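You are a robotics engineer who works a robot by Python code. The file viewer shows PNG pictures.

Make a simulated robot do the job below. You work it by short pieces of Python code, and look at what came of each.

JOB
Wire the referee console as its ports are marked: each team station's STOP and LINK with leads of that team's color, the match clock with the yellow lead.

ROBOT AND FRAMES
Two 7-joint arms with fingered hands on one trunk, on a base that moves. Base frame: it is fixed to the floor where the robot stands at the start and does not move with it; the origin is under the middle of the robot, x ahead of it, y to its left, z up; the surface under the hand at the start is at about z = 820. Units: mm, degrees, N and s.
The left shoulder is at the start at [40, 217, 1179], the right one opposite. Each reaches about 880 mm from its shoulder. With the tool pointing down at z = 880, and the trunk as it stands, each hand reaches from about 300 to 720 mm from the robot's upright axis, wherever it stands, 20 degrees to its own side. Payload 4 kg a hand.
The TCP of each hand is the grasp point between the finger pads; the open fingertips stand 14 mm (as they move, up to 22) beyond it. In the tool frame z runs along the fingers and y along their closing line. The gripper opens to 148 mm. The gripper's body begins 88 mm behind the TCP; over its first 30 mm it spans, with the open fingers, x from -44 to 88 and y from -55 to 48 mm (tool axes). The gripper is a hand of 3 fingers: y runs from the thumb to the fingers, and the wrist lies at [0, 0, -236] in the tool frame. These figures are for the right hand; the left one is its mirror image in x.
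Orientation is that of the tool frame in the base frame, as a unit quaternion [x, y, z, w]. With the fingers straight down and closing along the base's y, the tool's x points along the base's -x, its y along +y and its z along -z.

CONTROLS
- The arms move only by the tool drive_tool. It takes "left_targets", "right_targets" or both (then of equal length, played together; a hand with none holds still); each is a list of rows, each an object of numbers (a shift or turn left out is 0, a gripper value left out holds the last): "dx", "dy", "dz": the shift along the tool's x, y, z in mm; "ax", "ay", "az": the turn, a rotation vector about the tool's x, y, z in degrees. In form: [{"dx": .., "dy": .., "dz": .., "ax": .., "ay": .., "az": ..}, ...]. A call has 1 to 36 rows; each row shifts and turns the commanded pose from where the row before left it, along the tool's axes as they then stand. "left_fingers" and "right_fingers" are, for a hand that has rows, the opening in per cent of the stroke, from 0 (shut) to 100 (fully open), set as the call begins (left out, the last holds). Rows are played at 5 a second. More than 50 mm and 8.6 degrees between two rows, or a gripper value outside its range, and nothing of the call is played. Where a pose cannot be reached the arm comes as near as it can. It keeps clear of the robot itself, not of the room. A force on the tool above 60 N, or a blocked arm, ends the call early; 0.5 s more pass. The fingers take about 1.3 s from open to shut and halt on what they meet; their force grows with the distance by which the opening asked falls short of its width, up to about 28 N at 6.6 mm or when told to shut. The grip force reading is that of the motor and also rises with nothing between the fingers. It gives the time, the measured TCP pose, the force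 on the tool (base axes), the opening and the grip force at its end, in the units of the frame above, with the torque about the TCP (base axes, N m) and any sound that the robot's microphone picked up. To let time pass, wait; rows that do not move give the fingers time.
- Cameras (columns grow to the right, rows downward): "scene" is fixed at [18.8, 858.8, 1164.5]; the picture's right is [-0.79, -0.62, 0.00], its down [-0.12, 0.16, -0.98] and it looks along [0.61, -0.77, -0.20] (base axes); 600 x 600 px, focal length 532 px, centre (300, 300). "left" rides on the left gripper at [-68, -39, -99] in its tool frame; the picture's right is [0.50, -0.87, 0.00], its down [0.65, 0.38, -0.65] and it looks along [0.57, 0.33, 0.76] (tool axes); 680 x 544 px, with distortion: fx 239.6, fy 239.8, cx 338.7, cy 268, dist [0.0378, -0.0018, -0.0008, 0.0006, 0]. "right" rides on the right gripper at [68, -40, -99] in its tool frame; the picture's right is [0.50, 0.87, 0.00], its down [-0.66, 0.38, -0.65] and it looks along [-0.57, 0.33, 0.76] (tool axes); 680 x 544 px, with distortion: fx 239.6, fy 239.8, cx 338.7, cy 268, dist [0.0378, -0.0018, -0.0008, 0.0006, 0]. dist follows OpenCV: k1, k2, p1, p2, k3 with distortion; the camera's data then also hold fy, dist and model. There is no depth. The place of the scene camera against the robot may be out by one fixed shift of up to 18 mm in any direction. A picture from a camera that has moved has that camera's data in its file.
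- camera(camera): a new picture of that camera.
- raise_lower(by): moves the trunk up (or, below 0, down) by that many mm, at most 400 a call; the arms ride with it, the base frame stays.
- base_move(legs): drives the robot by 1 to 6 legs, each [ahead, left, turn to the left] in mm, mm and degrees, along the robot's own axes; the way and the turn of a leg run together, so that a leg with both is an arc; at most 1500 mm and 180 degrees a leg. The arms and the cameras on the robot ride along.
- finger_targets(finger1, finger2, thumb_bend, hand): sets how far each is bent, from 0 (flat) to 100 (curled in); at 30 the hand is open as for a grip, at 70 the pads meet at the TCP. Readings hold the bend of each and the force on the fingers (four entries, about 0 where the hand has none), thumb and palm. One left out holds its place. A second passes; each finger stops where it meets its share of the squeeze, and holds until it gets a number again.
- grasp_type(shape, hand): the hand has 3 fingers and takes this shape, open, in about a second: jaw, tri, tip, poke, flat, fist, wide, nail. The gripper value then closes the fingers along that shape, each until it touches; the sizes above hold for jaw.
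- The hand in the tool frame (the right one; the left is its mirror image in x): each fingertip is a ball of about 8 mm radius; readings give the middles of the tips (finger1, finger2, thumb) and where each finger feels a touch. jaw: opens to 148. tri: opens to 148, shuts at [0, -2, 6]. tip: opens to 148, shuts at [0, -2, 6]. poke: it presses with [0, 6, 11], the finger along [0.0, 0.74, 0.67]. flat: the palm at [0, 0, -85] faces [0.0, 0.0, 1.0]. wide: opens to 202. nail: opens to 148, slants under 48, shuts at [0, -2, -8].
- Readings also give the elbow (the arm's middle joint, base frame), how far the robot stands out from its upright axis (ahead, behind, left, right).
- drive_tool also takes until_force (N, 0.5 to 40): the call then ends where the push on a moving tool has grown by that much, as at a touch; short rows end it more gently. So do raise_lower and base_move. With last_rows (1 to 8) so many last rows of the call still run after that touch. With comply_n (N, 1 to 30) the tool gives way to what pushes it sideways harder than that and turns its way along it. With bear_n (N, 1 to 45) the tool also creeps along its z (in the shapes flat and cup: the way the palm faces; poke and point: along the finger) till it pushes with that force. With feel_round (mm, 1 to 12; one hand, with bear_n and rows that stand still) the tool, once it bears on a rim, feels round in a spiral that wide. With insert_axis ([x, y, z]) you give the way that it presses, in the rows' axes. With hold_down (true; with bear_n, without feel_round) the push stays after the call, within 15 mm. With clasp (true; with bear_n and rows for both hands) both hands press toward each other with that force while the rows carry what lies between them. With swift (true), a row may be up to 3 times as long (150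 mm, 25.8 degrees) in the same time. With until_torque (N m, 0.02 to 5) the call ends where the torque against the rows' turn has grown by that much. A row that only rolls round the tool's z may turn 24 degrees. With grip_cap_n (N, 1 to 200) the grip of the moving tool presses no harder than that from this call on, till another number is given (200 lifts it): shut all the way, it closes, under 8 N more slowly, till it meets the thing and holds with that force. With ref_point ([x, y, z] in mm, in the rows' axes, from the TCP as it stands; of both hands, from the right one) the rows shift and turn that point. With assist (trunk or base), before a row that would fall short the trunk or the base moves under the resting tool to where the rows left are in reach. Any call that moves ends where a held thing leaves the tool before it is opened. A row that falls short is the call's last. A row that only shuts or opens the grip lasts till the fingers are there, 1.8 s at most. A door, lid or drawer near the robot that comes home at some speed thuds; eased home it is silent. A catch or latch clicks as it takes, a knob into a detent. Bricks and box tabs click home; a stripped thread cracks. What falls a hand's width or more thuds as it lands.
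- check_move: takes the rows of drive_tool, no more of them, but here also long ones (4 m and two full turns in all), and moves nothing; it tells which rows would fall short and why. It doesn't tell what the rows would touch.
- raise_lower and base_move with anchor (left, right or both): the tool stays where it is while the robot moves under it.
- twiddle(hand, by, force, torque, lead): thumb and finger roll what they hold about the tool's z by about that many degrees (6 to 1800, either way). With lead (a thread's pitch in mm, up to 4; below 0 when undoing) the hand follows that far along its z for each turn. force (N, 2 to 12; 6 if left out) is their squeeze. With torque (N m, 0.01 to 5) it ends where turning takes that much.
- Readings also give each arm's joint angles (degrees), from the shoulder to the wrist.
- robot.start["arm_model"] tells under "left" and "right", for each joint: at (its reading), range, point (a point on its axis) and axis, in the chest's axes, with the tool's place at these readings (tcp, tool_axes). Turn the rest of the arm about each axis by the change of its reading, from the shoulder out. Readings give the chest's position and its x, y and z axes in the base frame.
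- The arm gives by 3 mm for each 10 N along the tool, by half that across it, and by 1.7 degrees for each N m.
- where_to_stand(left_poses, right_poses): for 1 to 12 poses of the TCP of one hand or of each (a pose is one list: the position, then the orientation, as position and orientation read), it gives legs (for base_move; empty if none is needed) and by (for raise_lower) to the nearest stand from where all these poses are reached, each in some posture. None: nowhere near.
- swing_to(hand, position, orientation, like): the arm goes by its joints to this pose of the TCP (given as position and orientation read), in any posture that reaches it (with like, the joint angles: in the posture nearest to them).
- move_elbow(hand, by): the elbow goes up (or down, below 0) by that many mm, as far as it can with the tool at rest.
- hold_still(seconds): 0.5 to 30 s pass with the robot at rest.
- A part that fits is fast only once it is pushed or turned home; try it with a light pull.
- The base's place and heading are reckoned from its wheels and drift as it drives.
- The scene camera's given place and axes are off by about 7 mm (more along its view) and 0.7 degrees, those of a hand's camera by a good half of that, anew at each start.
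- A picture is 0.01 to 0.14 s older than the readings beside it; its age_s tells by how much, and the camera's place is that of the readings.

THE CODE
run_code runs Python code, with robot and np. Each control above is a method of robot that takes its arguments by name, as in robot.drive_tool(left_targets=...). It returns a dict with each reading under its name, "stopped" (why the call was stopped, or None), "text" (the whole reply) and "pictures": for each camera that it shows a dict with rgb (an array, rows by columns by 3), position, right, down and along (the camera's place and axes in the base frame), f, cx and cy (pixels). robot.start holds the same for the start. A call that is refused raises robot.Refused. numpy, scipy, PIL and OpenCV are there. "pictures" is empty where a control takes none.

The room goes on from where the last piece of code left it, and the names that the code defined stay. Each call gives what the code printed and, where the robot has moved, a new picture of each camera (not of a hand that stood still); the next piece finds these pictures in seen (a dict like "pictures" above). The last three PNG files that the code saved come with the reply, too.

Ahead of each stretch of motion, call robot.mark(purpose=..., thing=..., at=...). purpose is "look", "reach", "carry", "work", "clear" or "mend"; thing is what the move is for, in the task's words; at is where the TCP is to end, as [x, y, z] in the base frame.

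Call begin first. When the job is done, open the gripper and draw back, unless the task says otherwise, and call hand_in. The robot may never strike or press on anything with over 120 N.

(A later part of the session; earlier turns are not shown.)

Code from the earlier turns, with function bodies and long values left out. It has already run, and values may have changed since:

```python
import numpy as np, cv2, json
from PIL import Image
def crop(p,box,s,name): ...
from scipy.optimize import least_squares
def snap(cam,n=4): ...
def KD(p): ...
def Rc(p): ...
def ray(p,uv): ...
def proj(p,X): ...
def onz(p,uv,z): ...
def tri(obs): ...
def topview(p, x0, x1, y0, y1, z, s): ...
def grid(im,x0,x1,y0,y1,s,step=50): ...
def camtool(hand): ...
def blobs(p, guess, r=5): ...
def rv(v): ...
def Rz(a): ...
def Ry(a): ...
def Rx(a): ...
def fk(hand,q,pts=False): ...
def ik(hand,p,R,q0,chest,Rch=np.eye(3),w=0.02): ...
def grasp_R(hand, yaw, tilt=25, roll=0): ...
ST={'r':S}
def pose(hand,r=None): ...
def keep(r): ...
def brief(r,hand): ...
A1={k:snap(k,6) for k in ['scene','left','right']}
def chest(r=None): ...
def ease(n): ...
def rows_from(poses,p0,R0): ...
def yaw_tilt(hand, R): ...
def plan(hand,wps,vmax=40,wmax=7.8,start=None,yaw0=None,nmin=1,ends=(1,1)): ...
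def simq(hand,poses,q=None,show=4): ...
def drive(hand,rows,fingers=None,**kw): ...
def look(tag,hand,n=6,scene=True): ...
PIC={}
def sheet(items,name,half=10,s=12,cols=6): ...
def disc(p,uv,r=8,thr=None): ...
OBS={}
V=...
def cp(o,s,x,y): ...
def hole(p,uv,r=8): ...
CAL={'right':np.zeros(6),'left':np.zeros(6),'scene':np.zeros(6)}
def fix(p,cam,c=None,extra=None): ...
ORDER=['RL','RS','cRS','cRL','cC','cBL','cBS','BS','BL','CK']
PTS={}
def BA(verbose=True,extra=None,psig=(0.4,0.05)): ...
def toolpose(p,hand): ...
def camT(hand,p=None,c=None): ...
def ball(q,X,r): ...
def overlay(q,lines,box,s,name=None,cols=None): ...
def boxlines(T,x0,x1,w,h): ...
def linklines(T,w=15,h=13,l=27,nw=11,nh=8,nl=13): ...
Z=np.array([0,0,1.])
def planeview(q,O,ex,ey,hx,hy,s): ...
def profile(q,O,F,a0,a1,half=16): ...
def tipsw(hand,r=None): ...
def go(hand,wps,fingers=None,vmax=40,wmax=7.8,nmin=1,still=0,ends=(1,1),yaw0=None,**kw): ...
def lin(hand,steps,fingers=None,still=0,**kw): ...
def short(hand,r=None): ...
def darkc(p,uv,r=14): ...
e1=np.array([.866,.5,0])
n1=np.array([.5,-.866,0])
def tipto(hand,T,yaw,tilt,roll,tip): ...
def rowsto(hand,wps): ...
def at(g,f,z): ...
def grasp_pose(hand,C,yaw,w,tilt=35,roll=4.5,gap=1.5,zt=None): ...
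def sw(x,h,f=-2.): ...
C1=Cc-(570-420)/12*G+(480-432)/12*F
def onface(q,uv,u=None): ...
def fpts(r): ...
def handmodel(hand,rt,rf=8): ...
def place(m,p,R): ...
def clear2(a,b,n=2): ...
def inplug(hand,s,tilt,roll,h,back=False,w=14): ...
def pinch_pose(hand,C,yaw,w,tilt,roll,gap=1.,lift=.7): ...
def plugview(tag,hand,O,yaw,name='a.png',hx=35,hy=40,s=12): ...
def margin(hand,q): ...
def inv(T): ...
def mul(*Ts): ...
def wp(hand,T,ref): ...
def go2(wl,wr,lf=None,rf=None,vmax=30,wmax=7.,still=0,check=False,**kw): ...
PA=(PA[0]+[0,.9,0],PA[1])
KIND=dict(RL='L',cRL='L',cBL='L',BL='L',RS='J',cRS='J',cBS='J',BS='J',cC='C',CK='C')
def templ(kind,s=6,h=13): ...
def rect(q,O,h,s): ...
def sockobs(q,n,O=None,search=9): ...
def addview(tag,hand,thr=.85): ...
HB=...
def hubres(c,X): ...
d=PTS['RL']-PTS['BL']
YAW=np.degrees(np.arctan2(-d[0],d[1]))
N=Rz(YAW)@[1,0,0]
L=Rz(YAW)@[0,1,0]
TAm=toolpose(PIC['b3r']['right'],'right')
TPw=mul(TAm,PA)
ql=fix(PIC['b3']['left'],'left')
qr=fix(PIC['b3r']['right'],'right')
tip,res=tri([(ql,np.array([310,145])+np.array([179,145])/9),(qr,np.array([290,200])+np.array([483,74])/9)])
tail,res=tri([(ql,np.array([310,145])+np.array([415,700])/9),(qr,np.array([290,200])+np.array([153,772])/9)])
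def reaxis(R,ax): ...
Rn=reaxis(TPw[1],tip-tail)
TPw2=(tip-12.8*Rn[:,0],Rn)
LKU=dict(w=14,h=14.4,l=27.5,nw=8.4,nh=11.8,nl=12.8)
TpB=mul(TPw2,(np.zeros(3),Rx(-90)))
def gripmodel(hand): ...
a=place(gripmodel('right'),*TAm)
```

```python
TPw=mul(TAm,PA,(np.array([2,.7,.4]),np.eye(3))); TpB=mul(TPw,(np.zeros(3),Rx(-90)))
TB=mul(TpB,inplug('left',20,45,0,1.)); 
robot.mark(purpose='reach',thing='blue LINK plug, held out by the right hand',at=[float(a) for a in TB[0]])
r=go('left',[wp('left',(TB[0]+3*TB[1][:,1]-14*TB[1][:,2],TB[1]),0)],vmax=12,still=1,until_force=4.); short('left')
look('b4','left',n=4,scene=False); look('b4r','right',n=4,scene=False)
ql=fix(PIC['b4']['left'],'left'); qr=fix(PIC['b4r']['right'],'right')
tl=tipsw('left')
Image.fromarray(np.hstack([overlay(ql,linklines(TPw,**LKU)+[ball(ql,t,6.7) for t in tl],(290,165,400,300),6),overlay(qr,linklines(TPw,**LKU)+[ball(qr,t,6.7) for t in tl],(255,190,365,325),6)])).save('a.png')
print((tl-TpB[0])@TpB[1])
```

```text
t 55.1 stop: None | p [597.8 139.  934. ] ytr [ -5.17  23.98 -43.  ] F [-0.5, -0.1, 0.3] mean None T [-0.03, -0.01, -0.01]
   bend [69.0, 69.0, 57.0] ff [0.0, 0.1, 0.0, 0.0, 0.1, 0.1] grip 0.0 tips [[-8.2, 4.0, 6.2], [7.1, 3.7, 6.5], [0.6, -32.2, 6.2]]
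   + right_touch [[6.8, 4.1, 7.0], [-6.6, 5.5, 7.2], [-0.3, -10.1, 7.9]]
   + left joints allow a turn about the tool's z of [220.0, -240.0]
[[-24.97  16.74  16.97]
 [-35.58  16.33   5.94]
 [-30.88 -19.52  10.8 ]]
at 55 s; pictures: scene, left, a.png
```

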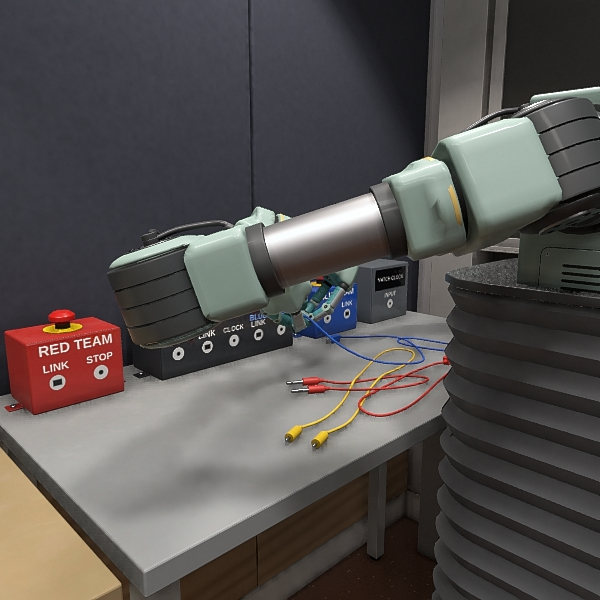

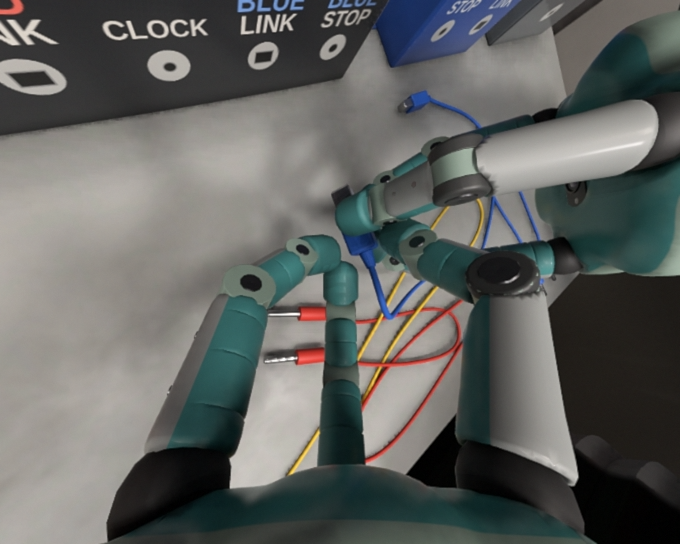

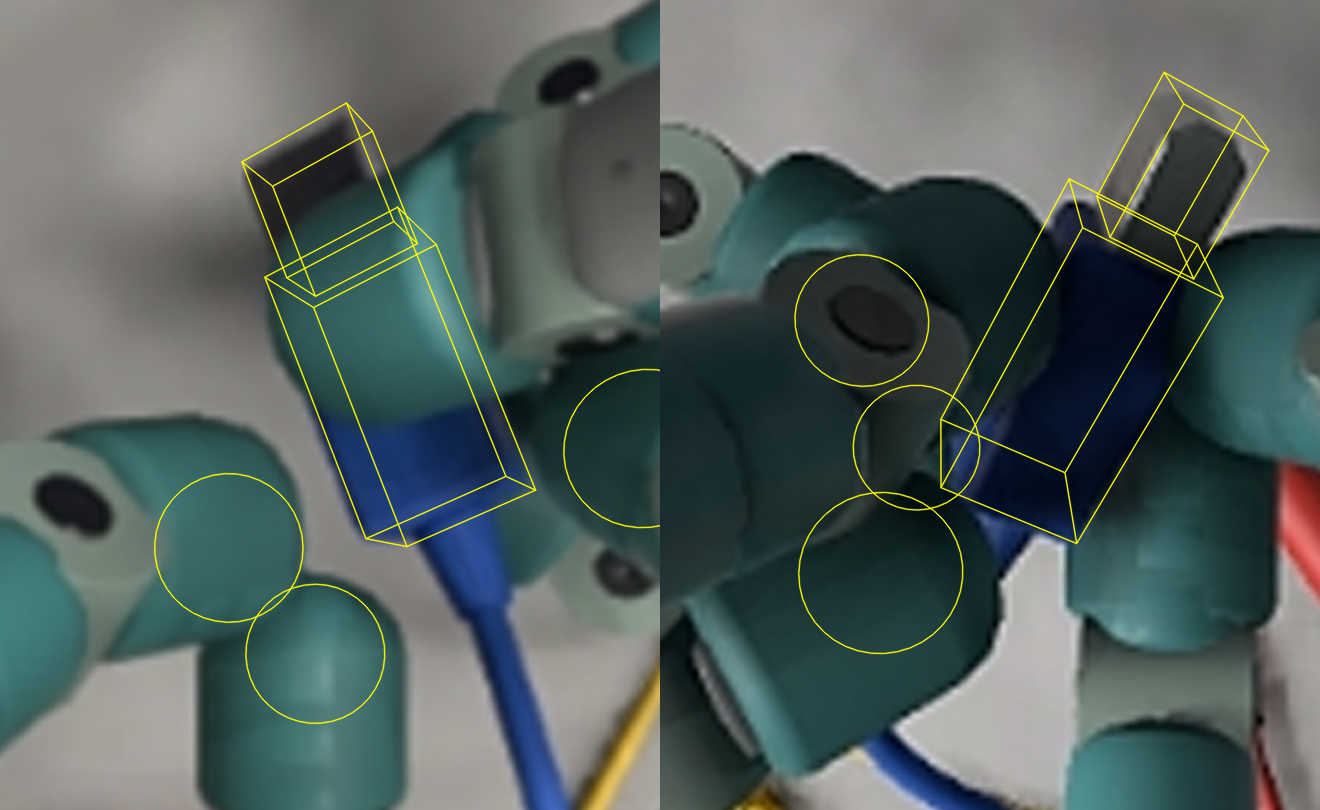

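```python
Rb=TpB[1]
r=lin('left',[Rb@s for s in [(3,0,-3),(4,0,-4),(2.5,-.4,-2.5),(1.3,-.8,-1.5),(0,-1,0),(0,-.8,0),(0,-.7,0)]],until_force=2.); short('left'); print((tipsw('left')-TpB[0])@Rb)
r=keep(robot.finger_targets(thumb_bend=75,hand='left')); short('left'); short('right'); print((tipsw('left')-TpB[0])@Rb)
look('b5','left',n=4,scene=False); look('b5r','right',n=4,scene=False)
ql=fix(PIC['b5']['left'],'left'); qr=fix(PIC['b5r']['right'],'right')
tl=tipsw('left')
Image.fromarray(np.hstack([overlay(ql,linklines(TPw,**LKU),(290,165,400,300),6),overlay(qr,linklines(TPw,**LKU),(255,190,365,325),6)])).save('a.png')
```

```text
t 57.2 stop: None | p [604.6 126.  924.6] ytr [ -5.17  23.98 -43.  ] F [0.2, 1.5, -1.0] mean None T [0.01, 0.0, -0.02]
   bend [70.0, 70.0, 57.0] ff [1.3, 1.6, 0.1, 0.0, 0.0, 0.1] grip 1.1 tips [[-6.8, 4.8, 6.3], [7.1, 3.7, 6.5], [0.6, -32.2, 6.2]]
   + left_touch [[-5.0, -0.5, 5.7], [5.6, 0.0, 5.7], None]
   + right_touch [[7.0, 3.9, 7.3], [-5.7, 5.5, 6.6], [-0.2, -9.8, 8.6]]
   + left joints allow a turn about the tool's z of [220.0, -240.0]
[[-12.98  15.02   4.48]
 [-22.67  13.82  -5.48]
 [-17.97 -22.04  -0.62]]
t 58.1 stop: None | p [603.2 124.4 929.7] ytr [ -5.85  24.55 -43.29] F [-2.1, 0.3, 3.2] mean [-1.01, 0.39, 1.82] T [-0.08, 0.0, -0.03]
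   bend [69.0, 69.0, 67.0] ff [8.0, 7.3, 0.0, 0.0, 16.0, 0.0] grip 15.7 tips [[-7.1, 8.2, 7.4], [6.5, 7.9, 6.2], [0.2, -18.6, 8.8]]
   + left_touch [[-5.2, 3.6, 6.8], [7.0, 2.2, 7.3], [-0.2, -13.8, 9.0]]
   + right_touch [[6.4, 3.8, 6.9], [-6.3, 4.5, 7.1], [-0.2, -9.6, 8.1]]
t 58.1 stop: None | p [609.7 102.6 930.8] ytr [-34.4   -5.49  43.12] F [1.9, 0.8, -2.2] mean [1.04, -0.27, -0.69] T [0.04, 0.01, 0.03]
   bend [68.0, 68.0, 68.0] ff [13.0, 14.0, 0.0, 0.0, 24.1, 0.0] grip 25.3 tips [[7.4, 8.7, 7.1], [-6.1, 8.7, 6.7], [0.3, -15.5, 7.5]]
   + left_touch [[-5.2, 3.6, 6.8], [7.0, 2.2, 7.3], [-0.2, -13.8, 9.0]]
   + right_touch [[6.4, 3.8, 6.9], [-6.3, 4.5, 7.1], [-0.2, -9.6, 8.1]]
[[-13.98  13.57   5.86]
 [-24.44  13.26  -2.92]
 [-18.18 -13.24  -0.21]]
at 58 s; pictures: scene, left, a.png
```

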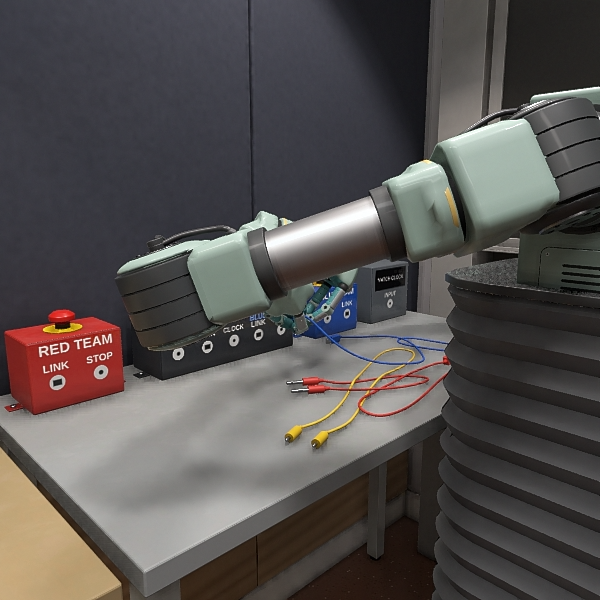

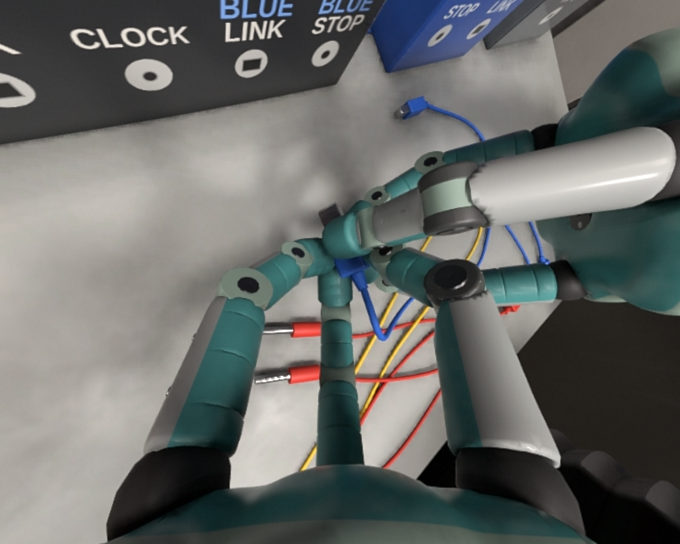

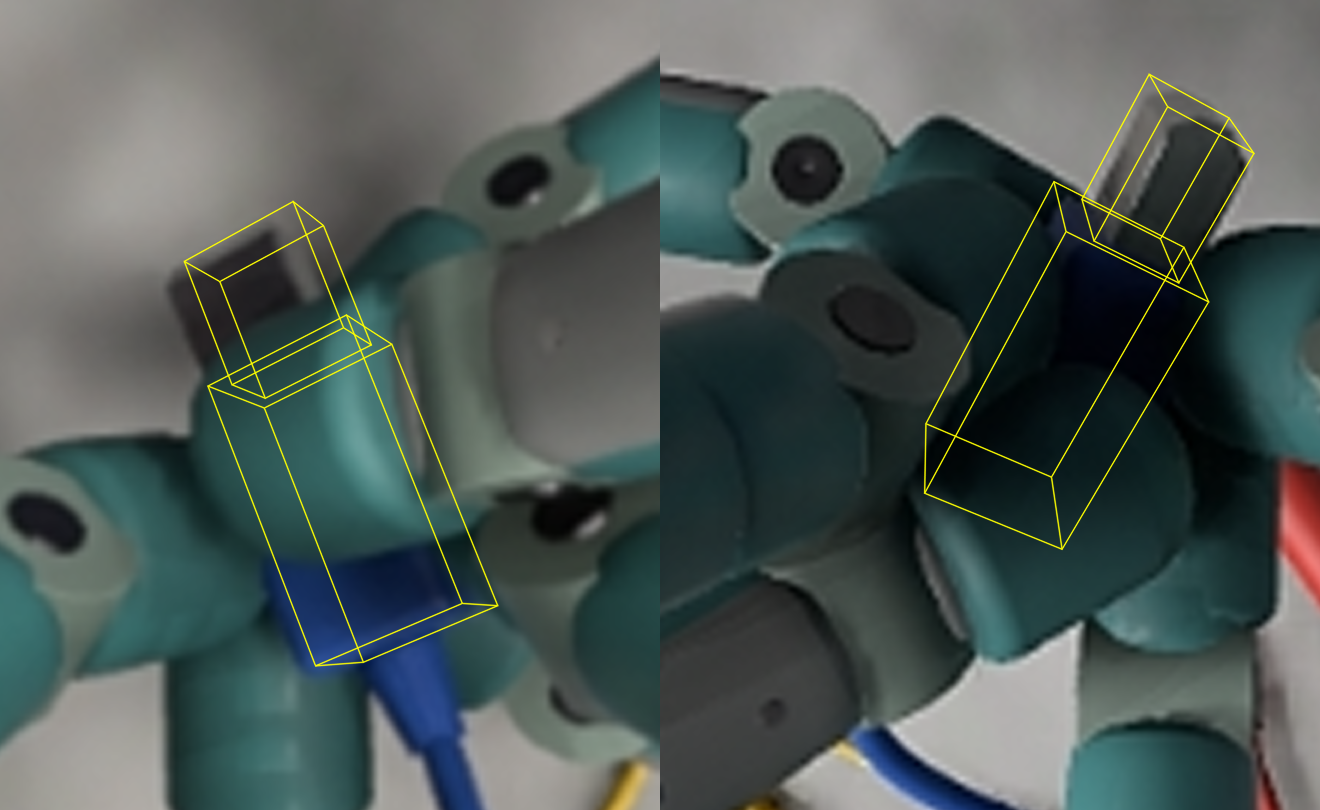

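```python
pA,RA=pose('right')
robot.mark(purpose='clear',thing='blue LINK plug, now in the left hand',at=[float(a) for a in pA-50*RA[:,2]])
r=keep(robot.finger_targets(finger1=63,finger2=63,thumb_bend=61,hand='right')); short('right'); short('left')
r=lin('right',[RA@s for s in [(.5,.3,-3),(1,.3,-7),(2,0,-12),(2,0,-15),(1,0,-10)]],until_force=5.); short('right'); short('left')
look('b6','left',n=6,scene=False); look('b6r','right',n=6,scene=False)
crop(PIC['b6']['left'],(280,180,400,310),8,'a.png'); crop(PIC['b6r']['right'],(270,130,400,260),8,'b.png')
```

```text
t 59.5 stop: None | p [608.7 102.5 932.4] ytr [-34.4   -5.49  43.12] F [-0.8, -0.1, -0.9] mean [0.11, -0.18, -0.69] T [0.0, 0.01, 0.05]
   bend [63.0, 63.0, 60.0] ff [0.1, 0.7, 0.0, 0.0, 0.0, 0.0] grip 0.6 tips [[18.0, 9.9, 5.3], [-18.0, 10.2, 5.8], [-0.1, -24.7, 6.3]]
   + left_touch [[-8.0, -0.2, 9.9], [5.9, -1.1, 8.6], [-0.2, -15.9, 9.9]]
   + right_touch [None, [-14.0, 6.0, 7.1], None]
t 59.5 stop: None | p [604.  125.1 926. ] ytr [ -5.25  24.16 -43.02] F [-0.2, 0.5, 0.9] mean [-0.09, -0.02, 0.98] T [0.0, 0.0, 0.0]
   bend [69.0, 70.0, 67.0] ff [10.0, 10.0, 0.0, 0.0, 18.7, 0.0] grip 19.3 tips [[-8.4, 5.0, 6.2], [6.7, 4.6, 6.4], [0.0, -20.9, 10.0]]
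   + left_touch [[-8.0, -0.2, 9.9], [5.9, -1.1, 8.6], [-0.2, -15.9, 9.9]]
   + right_touch [None, [-14.0, 6.0, 7.1], None]
t 62.1 stop: None | p [598.8  69.  966.6] ytr [-34.45  -5.52  43.16] F [0.5, -0.6, 0.3] mean None T [0.03, -0.01, -0.01]
   bend [63.0, 64.0, 61.0] ff [0.1, 0.0, 0.0, 0.0, 0.0, 0.1] grip 0.1 tips [[18.0, 9.9, 5.3], [-16.4, 9.3, 5.6], [0.0, -24.1, 6.2]]
   + left_touch [[-8.3, -1.1, 10.4], [6.2, -0.7, 8.2], [0.0, -16.9, 10.4]]
   + right joints allow a turn about the tool's z of [220.0, -160.0]
t 62.1 stop: None | p [603.6 125.4 926.2] ytr [ -5.25  24.16 -43.02] F [0.7, -0.4, -0.8] mean None T [0.0, 0.01, 0.02]
   bend [69.0, 70.0, 67.0] ff [10.0, 9.7, 0.1, 0.0, 18.7, 0.1] grip 18.8 tips [[-8.4, 3.7, 6.2], [6.7, 4.6, 6.4], [0.0, -20.9, 10.0]]
   + left_touch [[-8.3, -1.1, 10.4], [6.2, -0.7, 8.2], [0.0, -16.9, 10.4]]
   + right joints allow a turn about the tool's z of [220.0, -160.0]
at 62 s; pictures: scene, right, a.png, b.png
```

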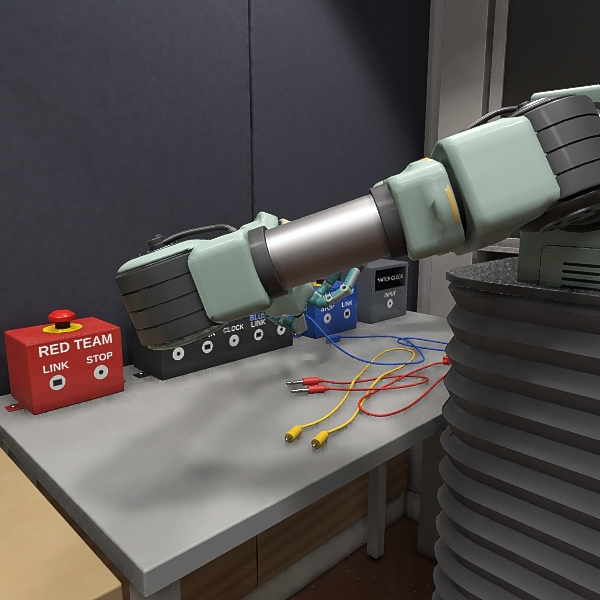

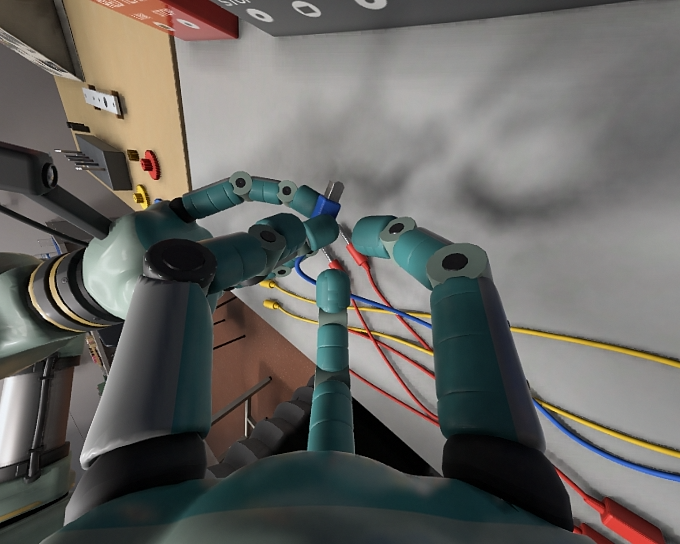

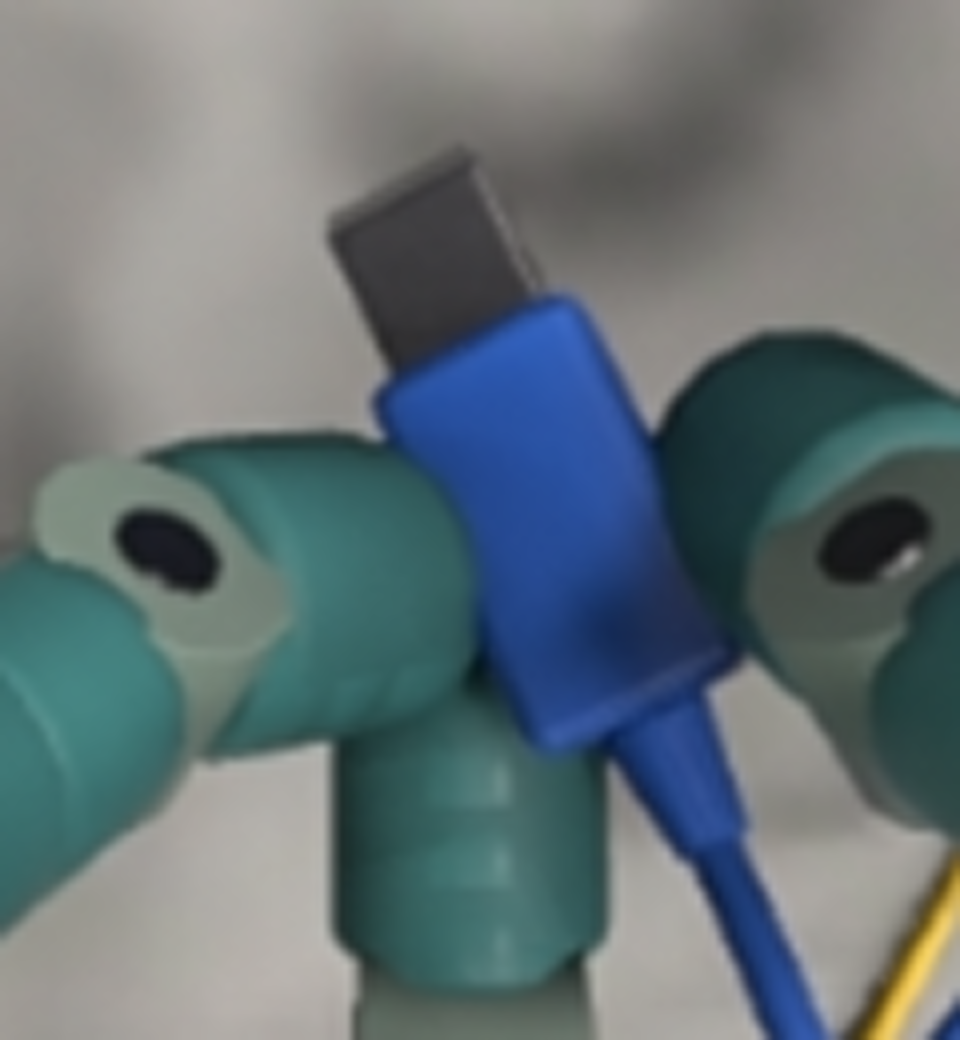

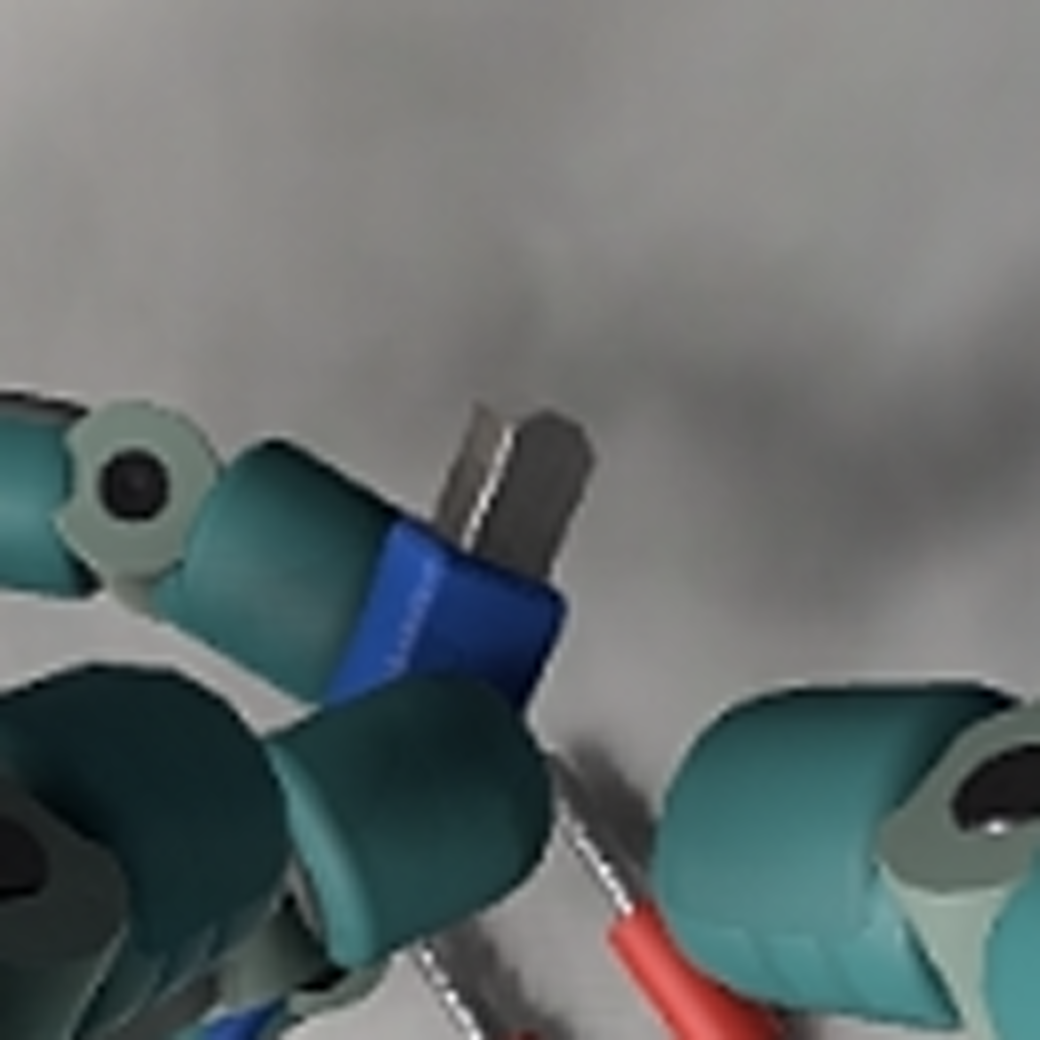

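```python
from scipy.ndimage import map_coordinates
def ring(x,r,n=24): t=np.linspace(0,2*np.pi,n,endpoint=False); return np.c_[np.full(n,x),r*np.cos(t),r*np.sin(t)]
def rbox(x0,x1,w,h,r):
    d=np.array([[a,b,c_] for a in(-1,-.5,0,.5,1) for b in(-1,-.5,0,.5,1) for c_ in(-1,-.5,0,.5,1) if max(abs(a),abs(b),abs(c_))==1]); d=d/np.linalg.norm(d,axis=1)[:,None]
    return np.vstack([np.array([x,y*(w/2-r),z*(h/2-r)])+r*d[(d[:,0]*sx>=0)&(d[:,1]*y>=0)&(d[:,2]*z>=0)] for x,sx in((x0+r,-1),(x1-r,1)) for y in(1,-1) for z in(1,-1)])
def model(kind,d):
    if kind=='L':   # right way up: nose wide along y
        w,h,l,nw,nh,nl=d
        nose=np.array([[x,y*nw/2,z*t/2] for x,t in((0,nh),(nl-2.2,nh),(nl-.6,nh*.62),(nl,nh*.25)) for y in(1,-1) for z in(1,-1)])
        return [('c',rbox(-l,0,w,h,1.5)),('m',nose),('c',np.vstack([ring(-l,4.),ring(-l-9,2.9)]))]
    D,l,pd,pl=d
    return [('c',np.vstack([ring(0,D/2-.6),ring(-.6,D/2),ring(-l+.6,D/2),ring(-l,D/2-.6)])),('m',np.vstack([ring(0,pd/2),ring(pl-2,pd/2),ring(pl-.7,pd*.36),ring(pl,pd*.15)])),('c',np.vstack([ring(-l,4.),ring(-l-9,2.9)]))]
DIM={'L':np.array([14.2,14,28,11.8,8.3,12.8]),'J':np.array([13.,30,6.35,30]),'C':np.array([13.,30,5.5,10])}
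def klass(rgb):
    r,g,b=rgb[...,0],rgb[...,1],rgb[...,2]; mx=rgb.max(-1); mn=rgb.min(-1)
    k=np.zeros(r.shape,int)   # 0 grey, 1 blue, 2 red, 3 yellow, 4 teal
    sat=(mx-mn)>np.maximum(10,.22*mx)
    k[sat&(b>g*1.3)&(b>r)]=1; k[sat&(r>g*1.5)&(r>b)]=2; k[sat&(r>=g)&(r<=g*1.5)&(g>b*1.3)]=3; k[sat&(g>r*1.2)&(b<=g*1.3)]=4
    return k
def samp(q,uv): return np.stack([map_coordinates(q['rgb'][...,c_].astype(float),[uv[...,1],uv[...,0]],order=1,mode='nearest') for c_ in range(3)],-1)
def edges(q,T,kind,d,col,win,skip=None):
    parts=model(kind,d); U=[proj(q,T[0]+P_@T[1].T) for _,P_ in parts]; out=[]
    H=[cv2.convexHull(u.astype(np.float32),returnPoints=False)[:,0] for u in U]
    for i,(cls,P_) in enumerate(parts):
        u=U[i]; h=H[i]; cen=u[h].mean(0); acc=0
        for a,b in zip(h,np.roll(h,-1)):
            ln=np.linalg.norm(u[b]-u[a]); 
            if ln<1e-3: continue
            t_=(u[b]-u[a])/ln; n=np.array([t_[1],-t_[0]]); n*=np.sign(n@(u[a]-cen))
            while acc<ln:
                f=acc/ln; acc+=1.3; x=u[a]*(1-f)+u[b]*f; X_=P_[a]*(1-f)+P_[b]*f
                if any(j!=i and cv2.pointPolygonTest(U[j][H[j]].astype(np.float32),(float(x[0]),float(x[1])),True)>-1.5 for j in range(len(parts))): continue
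                if skip and skip(i,X_): continue
                ts=np.arange(-win-2,win+2.01,.25); pr=samp(q,x+ts[:,None]*n); k=klass(pr)
                if (k==4).sum()>2: continue
                sig=(pr.max(1)-pr.min(1)) if cls=='c' else pr.mean(1)
                if cls=='c': sig=np.linalg.norm(pr-pr[-3:].mean(0),axis=1)*.5+sig*.5
                g=np.zeros(len(ts)); g[2:-2]=sig[:-4]-sig[4:]
                if cls=='m': g=np.abs(g)
                g[:8]=0; g[-8:]=0
                if cls=='m':   # the outermost strong edge
                    pk=[j for j in range(8,len(ts)-8) if g[j]>=g[j-1] and g[j]>=g[j+1] and g[j]>max(7,.3*g.max())]
                    if not pk or (k>0).sum()>2 and col not in(k[-4:]): continue
                    j=pk[-1]
                else:
                    j=int(np.argmax(g))
                    if g[j]<8 or k[max(j-6,0)]!=col or k[min(j+7,len(ts)-1)]==col: continue
                out.append((i,a,b,f,n,x+ts[j]*n))
            acc-=ln
    return out
def fitplug(views,T,kind,col,free=(1,1,1,1,1,1),sig=(3,3,3,6,6,6),dims=False,wins=(4,2.5,1.5),slack=0.,skip=None,show='a.png',zoom=7,half=52):
    """views: cameras in the frame of T. slack: sigma of a shift of the views after the first"""
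    d0=DIM[kind].copy(); nd=len(d0); nv=len(views); x=np.zeros(6+nd+3*nv); sg=np.r_[np.where(free,sig,1e-3),np.full(nd,.7 if dims else 1e-4),np.full(3,1e-4),np.full(3*nv-3,max(slack,1e-4))]
    def un(x): return (T[0]+T[1]@x[:3],T[1]@rv(np.radians(x[3:6]))),d0+x[6:6+nd],x[6+nd:].reshape(-1,3)
    for win in wins:
        Tn,d,sh=un(x); E=[edges(q,(Tn[0]+sh[v],Tn[1]),kind,d,col,win,skip) for v,q in enumerate(views)]
        def f(y):
            Tn,d,sh=un(y*sg); parts=model(kind,d); res=[y]
            for v,q in enumerate(views):
                if not E[v]: continue
                X_=np.array([parts[i][1][a]*(1-f_)+parts[i][1][b]*f_ for i,a,b,f_,n,o in E[v]])
                res.append(((proj(q,Tn[0]+sh[v]+X_@Tn[1].T)-np.array([e[5] for e in E[v]]))*np.array([e[4] for e in E[v]])).sum(1)/.45)
            return np.concatenate(res)
        r=least_squares(f,x/sg,loss='soft_l1',f_scale=1.,diff_step=None); x=r.x*sg
    sd=np.sqrt(np.diag(np.linalg.inv(r.jac.T@r.jac)))*sg; Tn,d,sh=un(x)
    print('fit n',[len(e) for e in E],'rms px',round(float(np.sqrt(np.mean(r.fun[len(x):]**2))*.45),2),'d',x[:6],'+-',sd[:6],*( ['dims',d] if dims else []),*(['shift',sh[1:]] if slack else []))
    if show:
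        ims=[]
        for v,q in enumerate(views):
            parts=model(kind,d); allp=np.vstack([P_ for _,P_ in parts]); c_=np.round(proj(q,Tn[0]+sh[v]+Tn[1][:,0]*(allp[:,0].max()+allp[:,0].min())/2)[0]); box=(c_[0]-half*.85,c_[1]-half,c_[0]+half*.85,c_[1]+half); box=[int(round(b)) for b in box]
            ls=[]
            for _,P_ in parts:
                W=Tn[0]+sh[v]+P_@Tn[1].T; h=cv2.convexHull(proj(q,W).astype(np.float32),returnPoints=False)[:,0]; ls.append(W[np.r_[h,h[0]]])
            im=overlay(q,ls,box,zoom,cols=[(0,255,0)]*3)
            for e in E[v]: cv2.circle(im,tuple(np.round((e[5]-box[:2])*zoom).astype(int).tolist()),2,(255,0,255),-1)
            ims.append(im)
        Image.fromarray(np.hstack(ims)).save(show)
    return (Tn,d) if dims else Tn
def inframe(q,T):
    q=dict(q); R=T[1].T@Rc(q); q['position']=T[1].T@(q['position']-T[0]); q['right'],q['down'],q['along']=R.T; return q
TBm=toolpose(PIC['b6']['left'],'left')
PB0=mul(inv(TBm),TpB); print(PB0[0],yaw_tilt('left',PB0[1].T))
vl=camT('left',PIC['b6']['left']); vr=inframe(fix(PIC['b6r']['right'],'right'),TBm)
PB,d=fitplug([vl,vr],PB0,'L',1,slack=1.2,dims=True,wins=(7,4,2.5,1.5)); print(PB[0],yaw_tilt('left',PB[1].T))
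```

```text
[-11.44  -7.09  19.84] (np.float64(0.40391388375244386), np.float64(45.07126135171896), np.float64(-0.1407807621851944))
fit n [93, 49] rms px 0.48 d [ 1.88 -0.17  0.77  7.1  -5.88  3.31] +- [0.38 0.27 0.96 1.37 0.87 0.22] dims [15.46 13.38 27.93 11.11  8.24 13.16] shift [[ 1.26 -0.05  0.5 ]]
[-13.32  -7.27  20.62] (np.float64(-2.5361333897768996), np.float64(39.31231478520493), np.float64(-7.3516967101181585))
at 62 s; pictures: a.png
```

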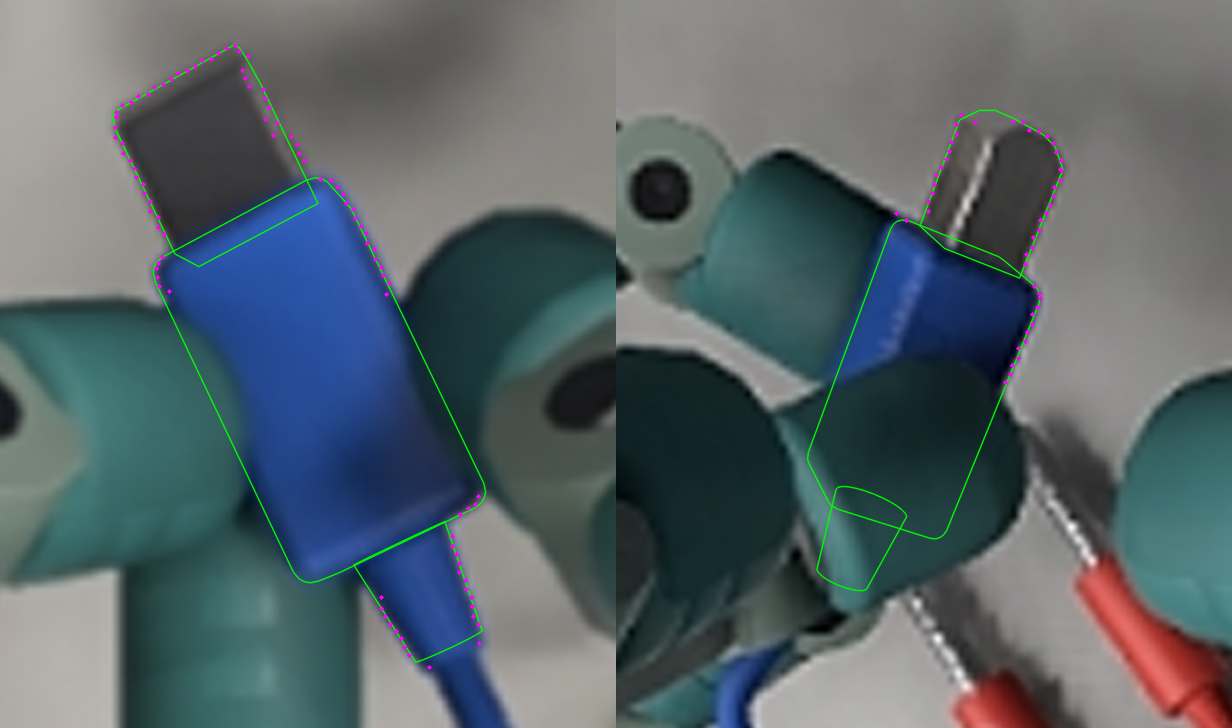

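```python
DIM['L']=np.array([15.3,13.6,28,11.4,8.3,13.1])
Fq=Rz(71.5); T0=(np.r_[PTS['pl1'][:2],828.2]+13*Fq[:,0],Fq@Rx(-90))
vs=[fix(PIC[t]['right'],'right') for t in('a2','a1','a3','a5')]+[fix(A1['right'],'right')]
Tf,d=fitplug(vs,T0,'L',1,free=(1,1,1,0,1,0),dims=True,slack=1.,wins=(3,2,1.5),zoom=4,half=48)
ds=[d]
for tag,O_,yw in(('a13',np.array([647.6,19.1,828.2]),32),('b1',C1,47)):
    Fq=Rz(yw); Tf,d=fitplug([fix(PIC[tag]['right'],'right')],(np.r_[O_[:2],828.2]+14*Fq[:,0],Fq@Rx(-90)),'L',1,free=(1,0,1,0,1,0),dims=True,show='b.png'); ds.append(d)
Fq=Rz(71.5); Tf,d=fitplug([fix(PIC[t]['right'],'right') for t in('a1','a3','a4')],(np.r_[PTS['pl2'][:2],828.2]+13*Fq[:,0],Fq@Rx(-90)),'L',1,free=(1,1,1,0,1,0),dims=True,slack=1,show='c.png',zoom=5,half=48)
```

```text
fit n [98, 82, 73, 139, 35] rms px 0.38 d [ 0.69 -0.5   1.7  -0.   -0.87  0.  ] +- [0.2  1.28 0.25 0.   0.1  0.  ] dims [15.04 13.81 27.52 11.58  7.98 13.28] shift [[-0.38  0.08 -0.08]
 [ 0.55 -1.22  0.13]
 [-0.27  0.03 -0.42]
 [-1.04 -0.98 -0.4 ]]
fit n [140] rms px 0.35 d [ 0.37  0.    0.8  -0.   -0.88 -0.  ] +- [0.14 0.   0.04 0.   0.13 0.  ] dims [15.04 13.65 27.19 11.36  8.01 13.22]
fit n [117] rms px 0.44 d [ 1.72 -0.   -0.17  0.   -0.26  0.  ] +- [0.19 0.   0.04 0.   0.13 0.  ] dims [13.63 13.09 28.6  11.55  7.3  12.85]
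fit n [86, 82, 83] rms px 0.3 d [ 0.52  0.21  0.46 -0.   -0.43 -0.  ] +- [0.2  1.82 0.54 0.   0.14 0.  ] dims [15.38 13.78 27.38 10.52  8.59 13.51] shift [[ 0.96 -1.16  0.51]
 [ 1.32 -0.36 -0.89]]
at 62 s; pictures: a.png, b.png, c.png
```

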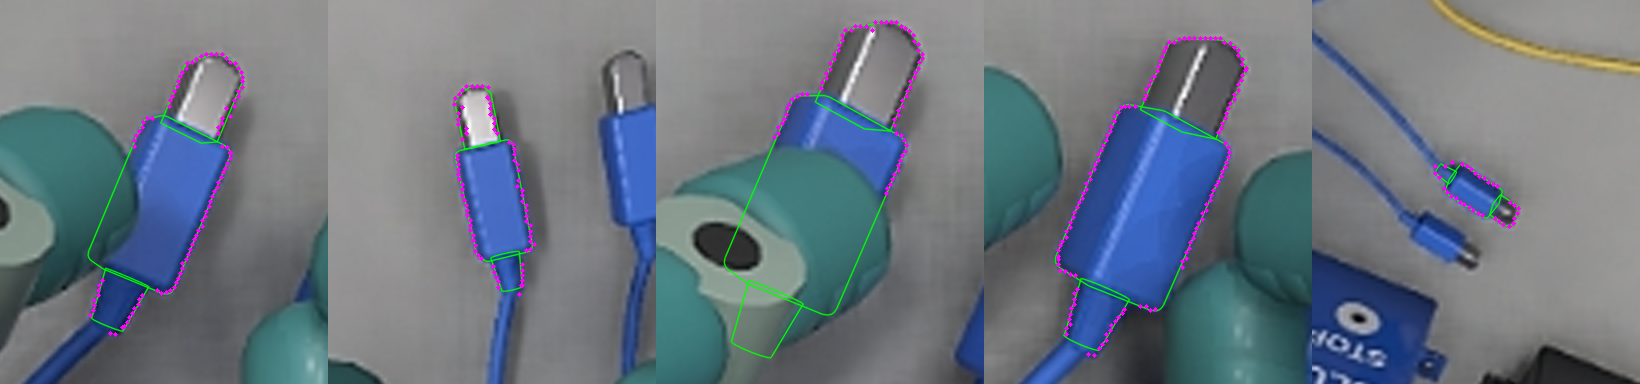

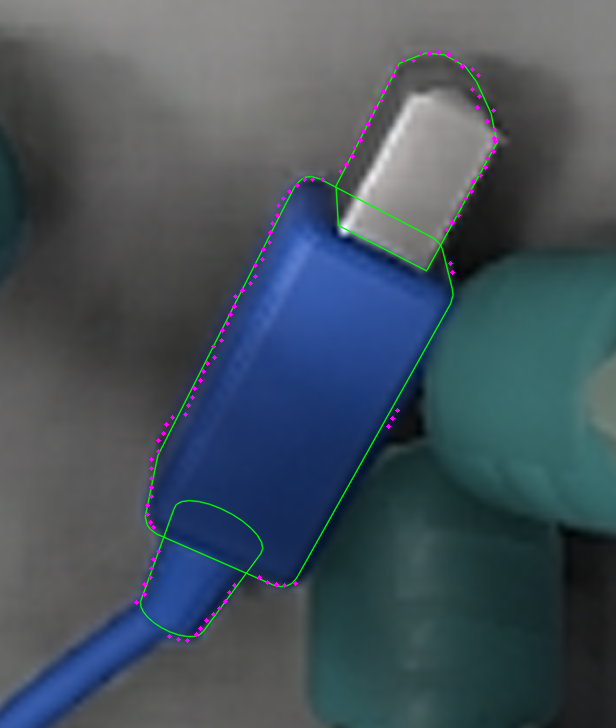

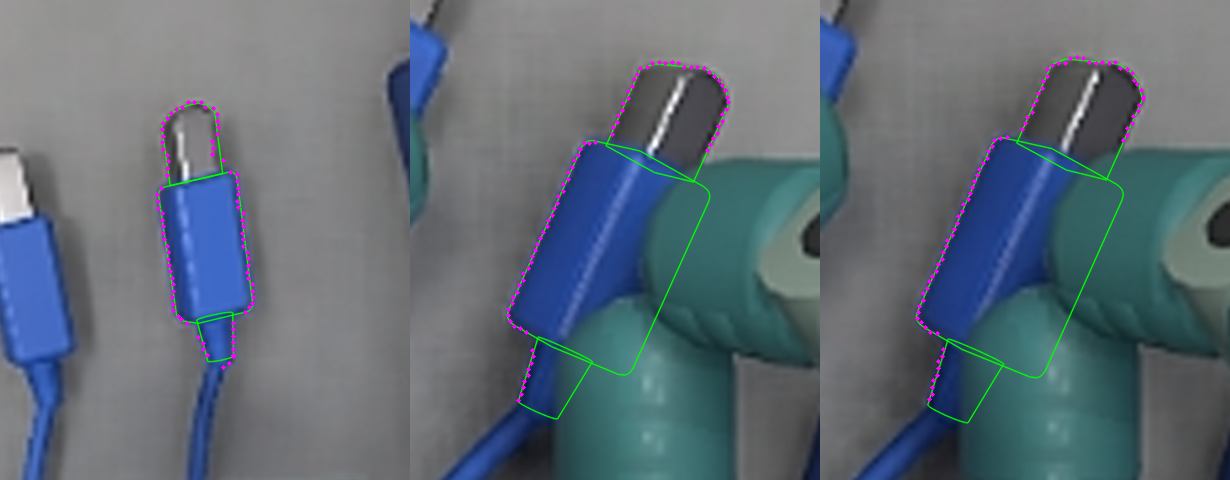

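```python
DIM['L']=np.array([15.15,13.7,27.4,11.6,8.0,13.2])
PB=fitplug([vl,vr],PB,'L',1,slack=1.2,wins=(2.5,1.5,1.5),sig=(3,3,3,10,10,10)); print(PB[0],yaw_tilt('left',PB[1].T))
def sockT(n,back): # plug frame with its body's front 'back' mm before the socket
    return (PTS[n]-back*N,Rz(YAW))
T1=mul(sockT('cBL',13.2+18),inv(PB))
m=place(handmodel('left',21),*mul(sockT('cBL',0),inv(PB))); g=(PTS['cBL']@N-m[0][:,:3]@N-m[0][:,3]); ok=m[0][:,2]-m[0][:,3]<946; i=np.argmin(np.where(ok,g,99)); print('gap to face when home',g[i],m[1][i])
pl_,_=pose('left'); pr_,_=pose('right')
wl=[(pl_+[8,-2,0],-6,27,-36),wp('left',(T1[0]-30*N+12*Z,T1[1]),0),wp('left',T1,0)]
wr=[(pr_+[0,-75,15],-5,5,25),([625,-150,960],55,20,0)]
pl,pr=go2(wl,wr,vmax=25,check=True); print(wl[-1])
print([clear2(place(handmodel('left',21),*a),place(handmodel('right',24,20),*b),1)[0][1] for a,b in zip(pl,pr)])
```

```text
fit n [95, 49] rms px 0.47 d [-0.29 -0.18  0.91  1.34  1.15  0.02] +- [0.12 0.07 0.39 0.64 0.54 0.15] shift [[1.54 0.17 1.2 ]]
[-13.66  -7.58  19.77] (np.float64(-2.7269597729198307), np.float64(40.531660983857925), np.float64(-8.638859492147366))
gap to face when home 4.620145520982874 f-1
16 every row is in reach
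left fingertips at the last pose, as now bent (base frame): [[703.0, 88.0, 871.0], [693.0, 89.0, 861.0], [695.0, 63.0, 866.0]]
right fingertips at the last pose, as now bent (base frame): [[644.0, -139.0, 960.0], [626.0, -166.0, 948.0], [607.0, -134.0, 954.0]]
(array([692.13,  85.56, 869.51]), np.float64(-10.441165909992483), np.float64(40.531660983857925), np.float64(-8.638859492147379))
[18.6, 25.4, 33.2, 40.1, 48.0, 56.9, 66.5, 75.8, 85.4, 95.6, 106.3, 112.6, 119.3, 131.3, 147.0, 157.0]
at 62 s; pictures: scene, a.png
```

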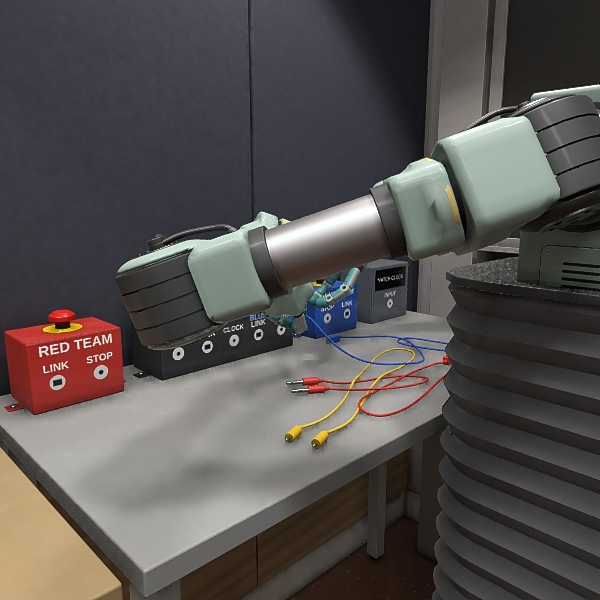

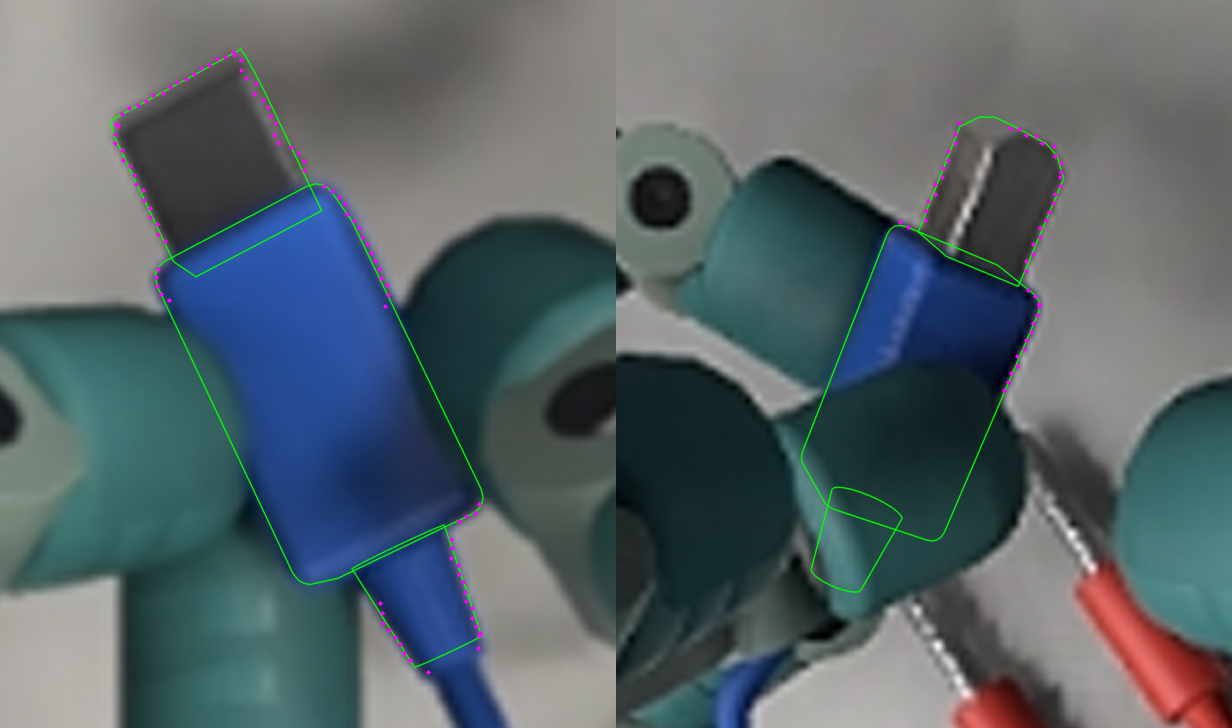

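```python
def faceprof(views,T,name='a.png',x0=2,x1=9,body=(-7,-2.5)):
    tiles=[]
    for q in views:
        for (a0,a1,w,h) in((x0,x1,DIM['L'][3],DIM['L'][4]),(body[0],body[1],DIM['L'][0]-1.2,DIM['L'][1]-1.2)):
            O_=T[0]+T[1][:,0]*(a0+a1)/2; v=q['position']-O_; v-=(v@T[1][:,0])*T[1][:,0]; D=np.linalg.norm(v); v/=D; e=np.cross(T[1][:,0],v)
            t=np.arange(-12,12,.05); a=np.linspace(a0,a1,14)
            W=T[0]+a[:,None,None]*T[1][:,0]+t[None,:,None]*e
            im=samp(q,proj(q,W.reshape(-1,3))).reshape(14,-1,3)
            T_=np.full((330,600,3),255,np.uint8); T_[:60]=cv2.resize(im.astype(np.uint8),(600,60))
            cv2.polylines(T_,[np.c_[(t+12)*25,325-1.4*im.mean((0,2))].astype(np.int32)],False,(0,0,0),1,cv2.LINE_AA)
            for k,(dr,col) in enumerate(((-5,(255,0,0)),(0,(0,160,0)),(5,(0,0,255)))):
                for y in(1,-1):
                    for z in(1,-1):
                        c_=T[1]@Rx(dr)@[0,y*w/2,z*h/2]; x=int(((c_@e)*D/(D-c_@v)+12)*25); cv2.line(T_,(x,60+25*k),(x,85+25*k if c_@v<0 else 330),col,1)
            tiles.append(T_)
    Image.fromarray(np.vstack([np.hstack(tiles[i:i+2]) for i in range(0,len(tiles),2)])).save(name)
faceprof([vl,inframe(vr,(-PB[1]@np.zeros(3)-np.array([1.54,.17,1.2])*-1,np.eye(3)))],PB)
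vr2=dict(vr); vr2['position']=vr['position']-np.array([1.54,.17,1.2])
faceprof([vl,vr2],PB)
```

```text
at 62 s; pictures: a.png
```

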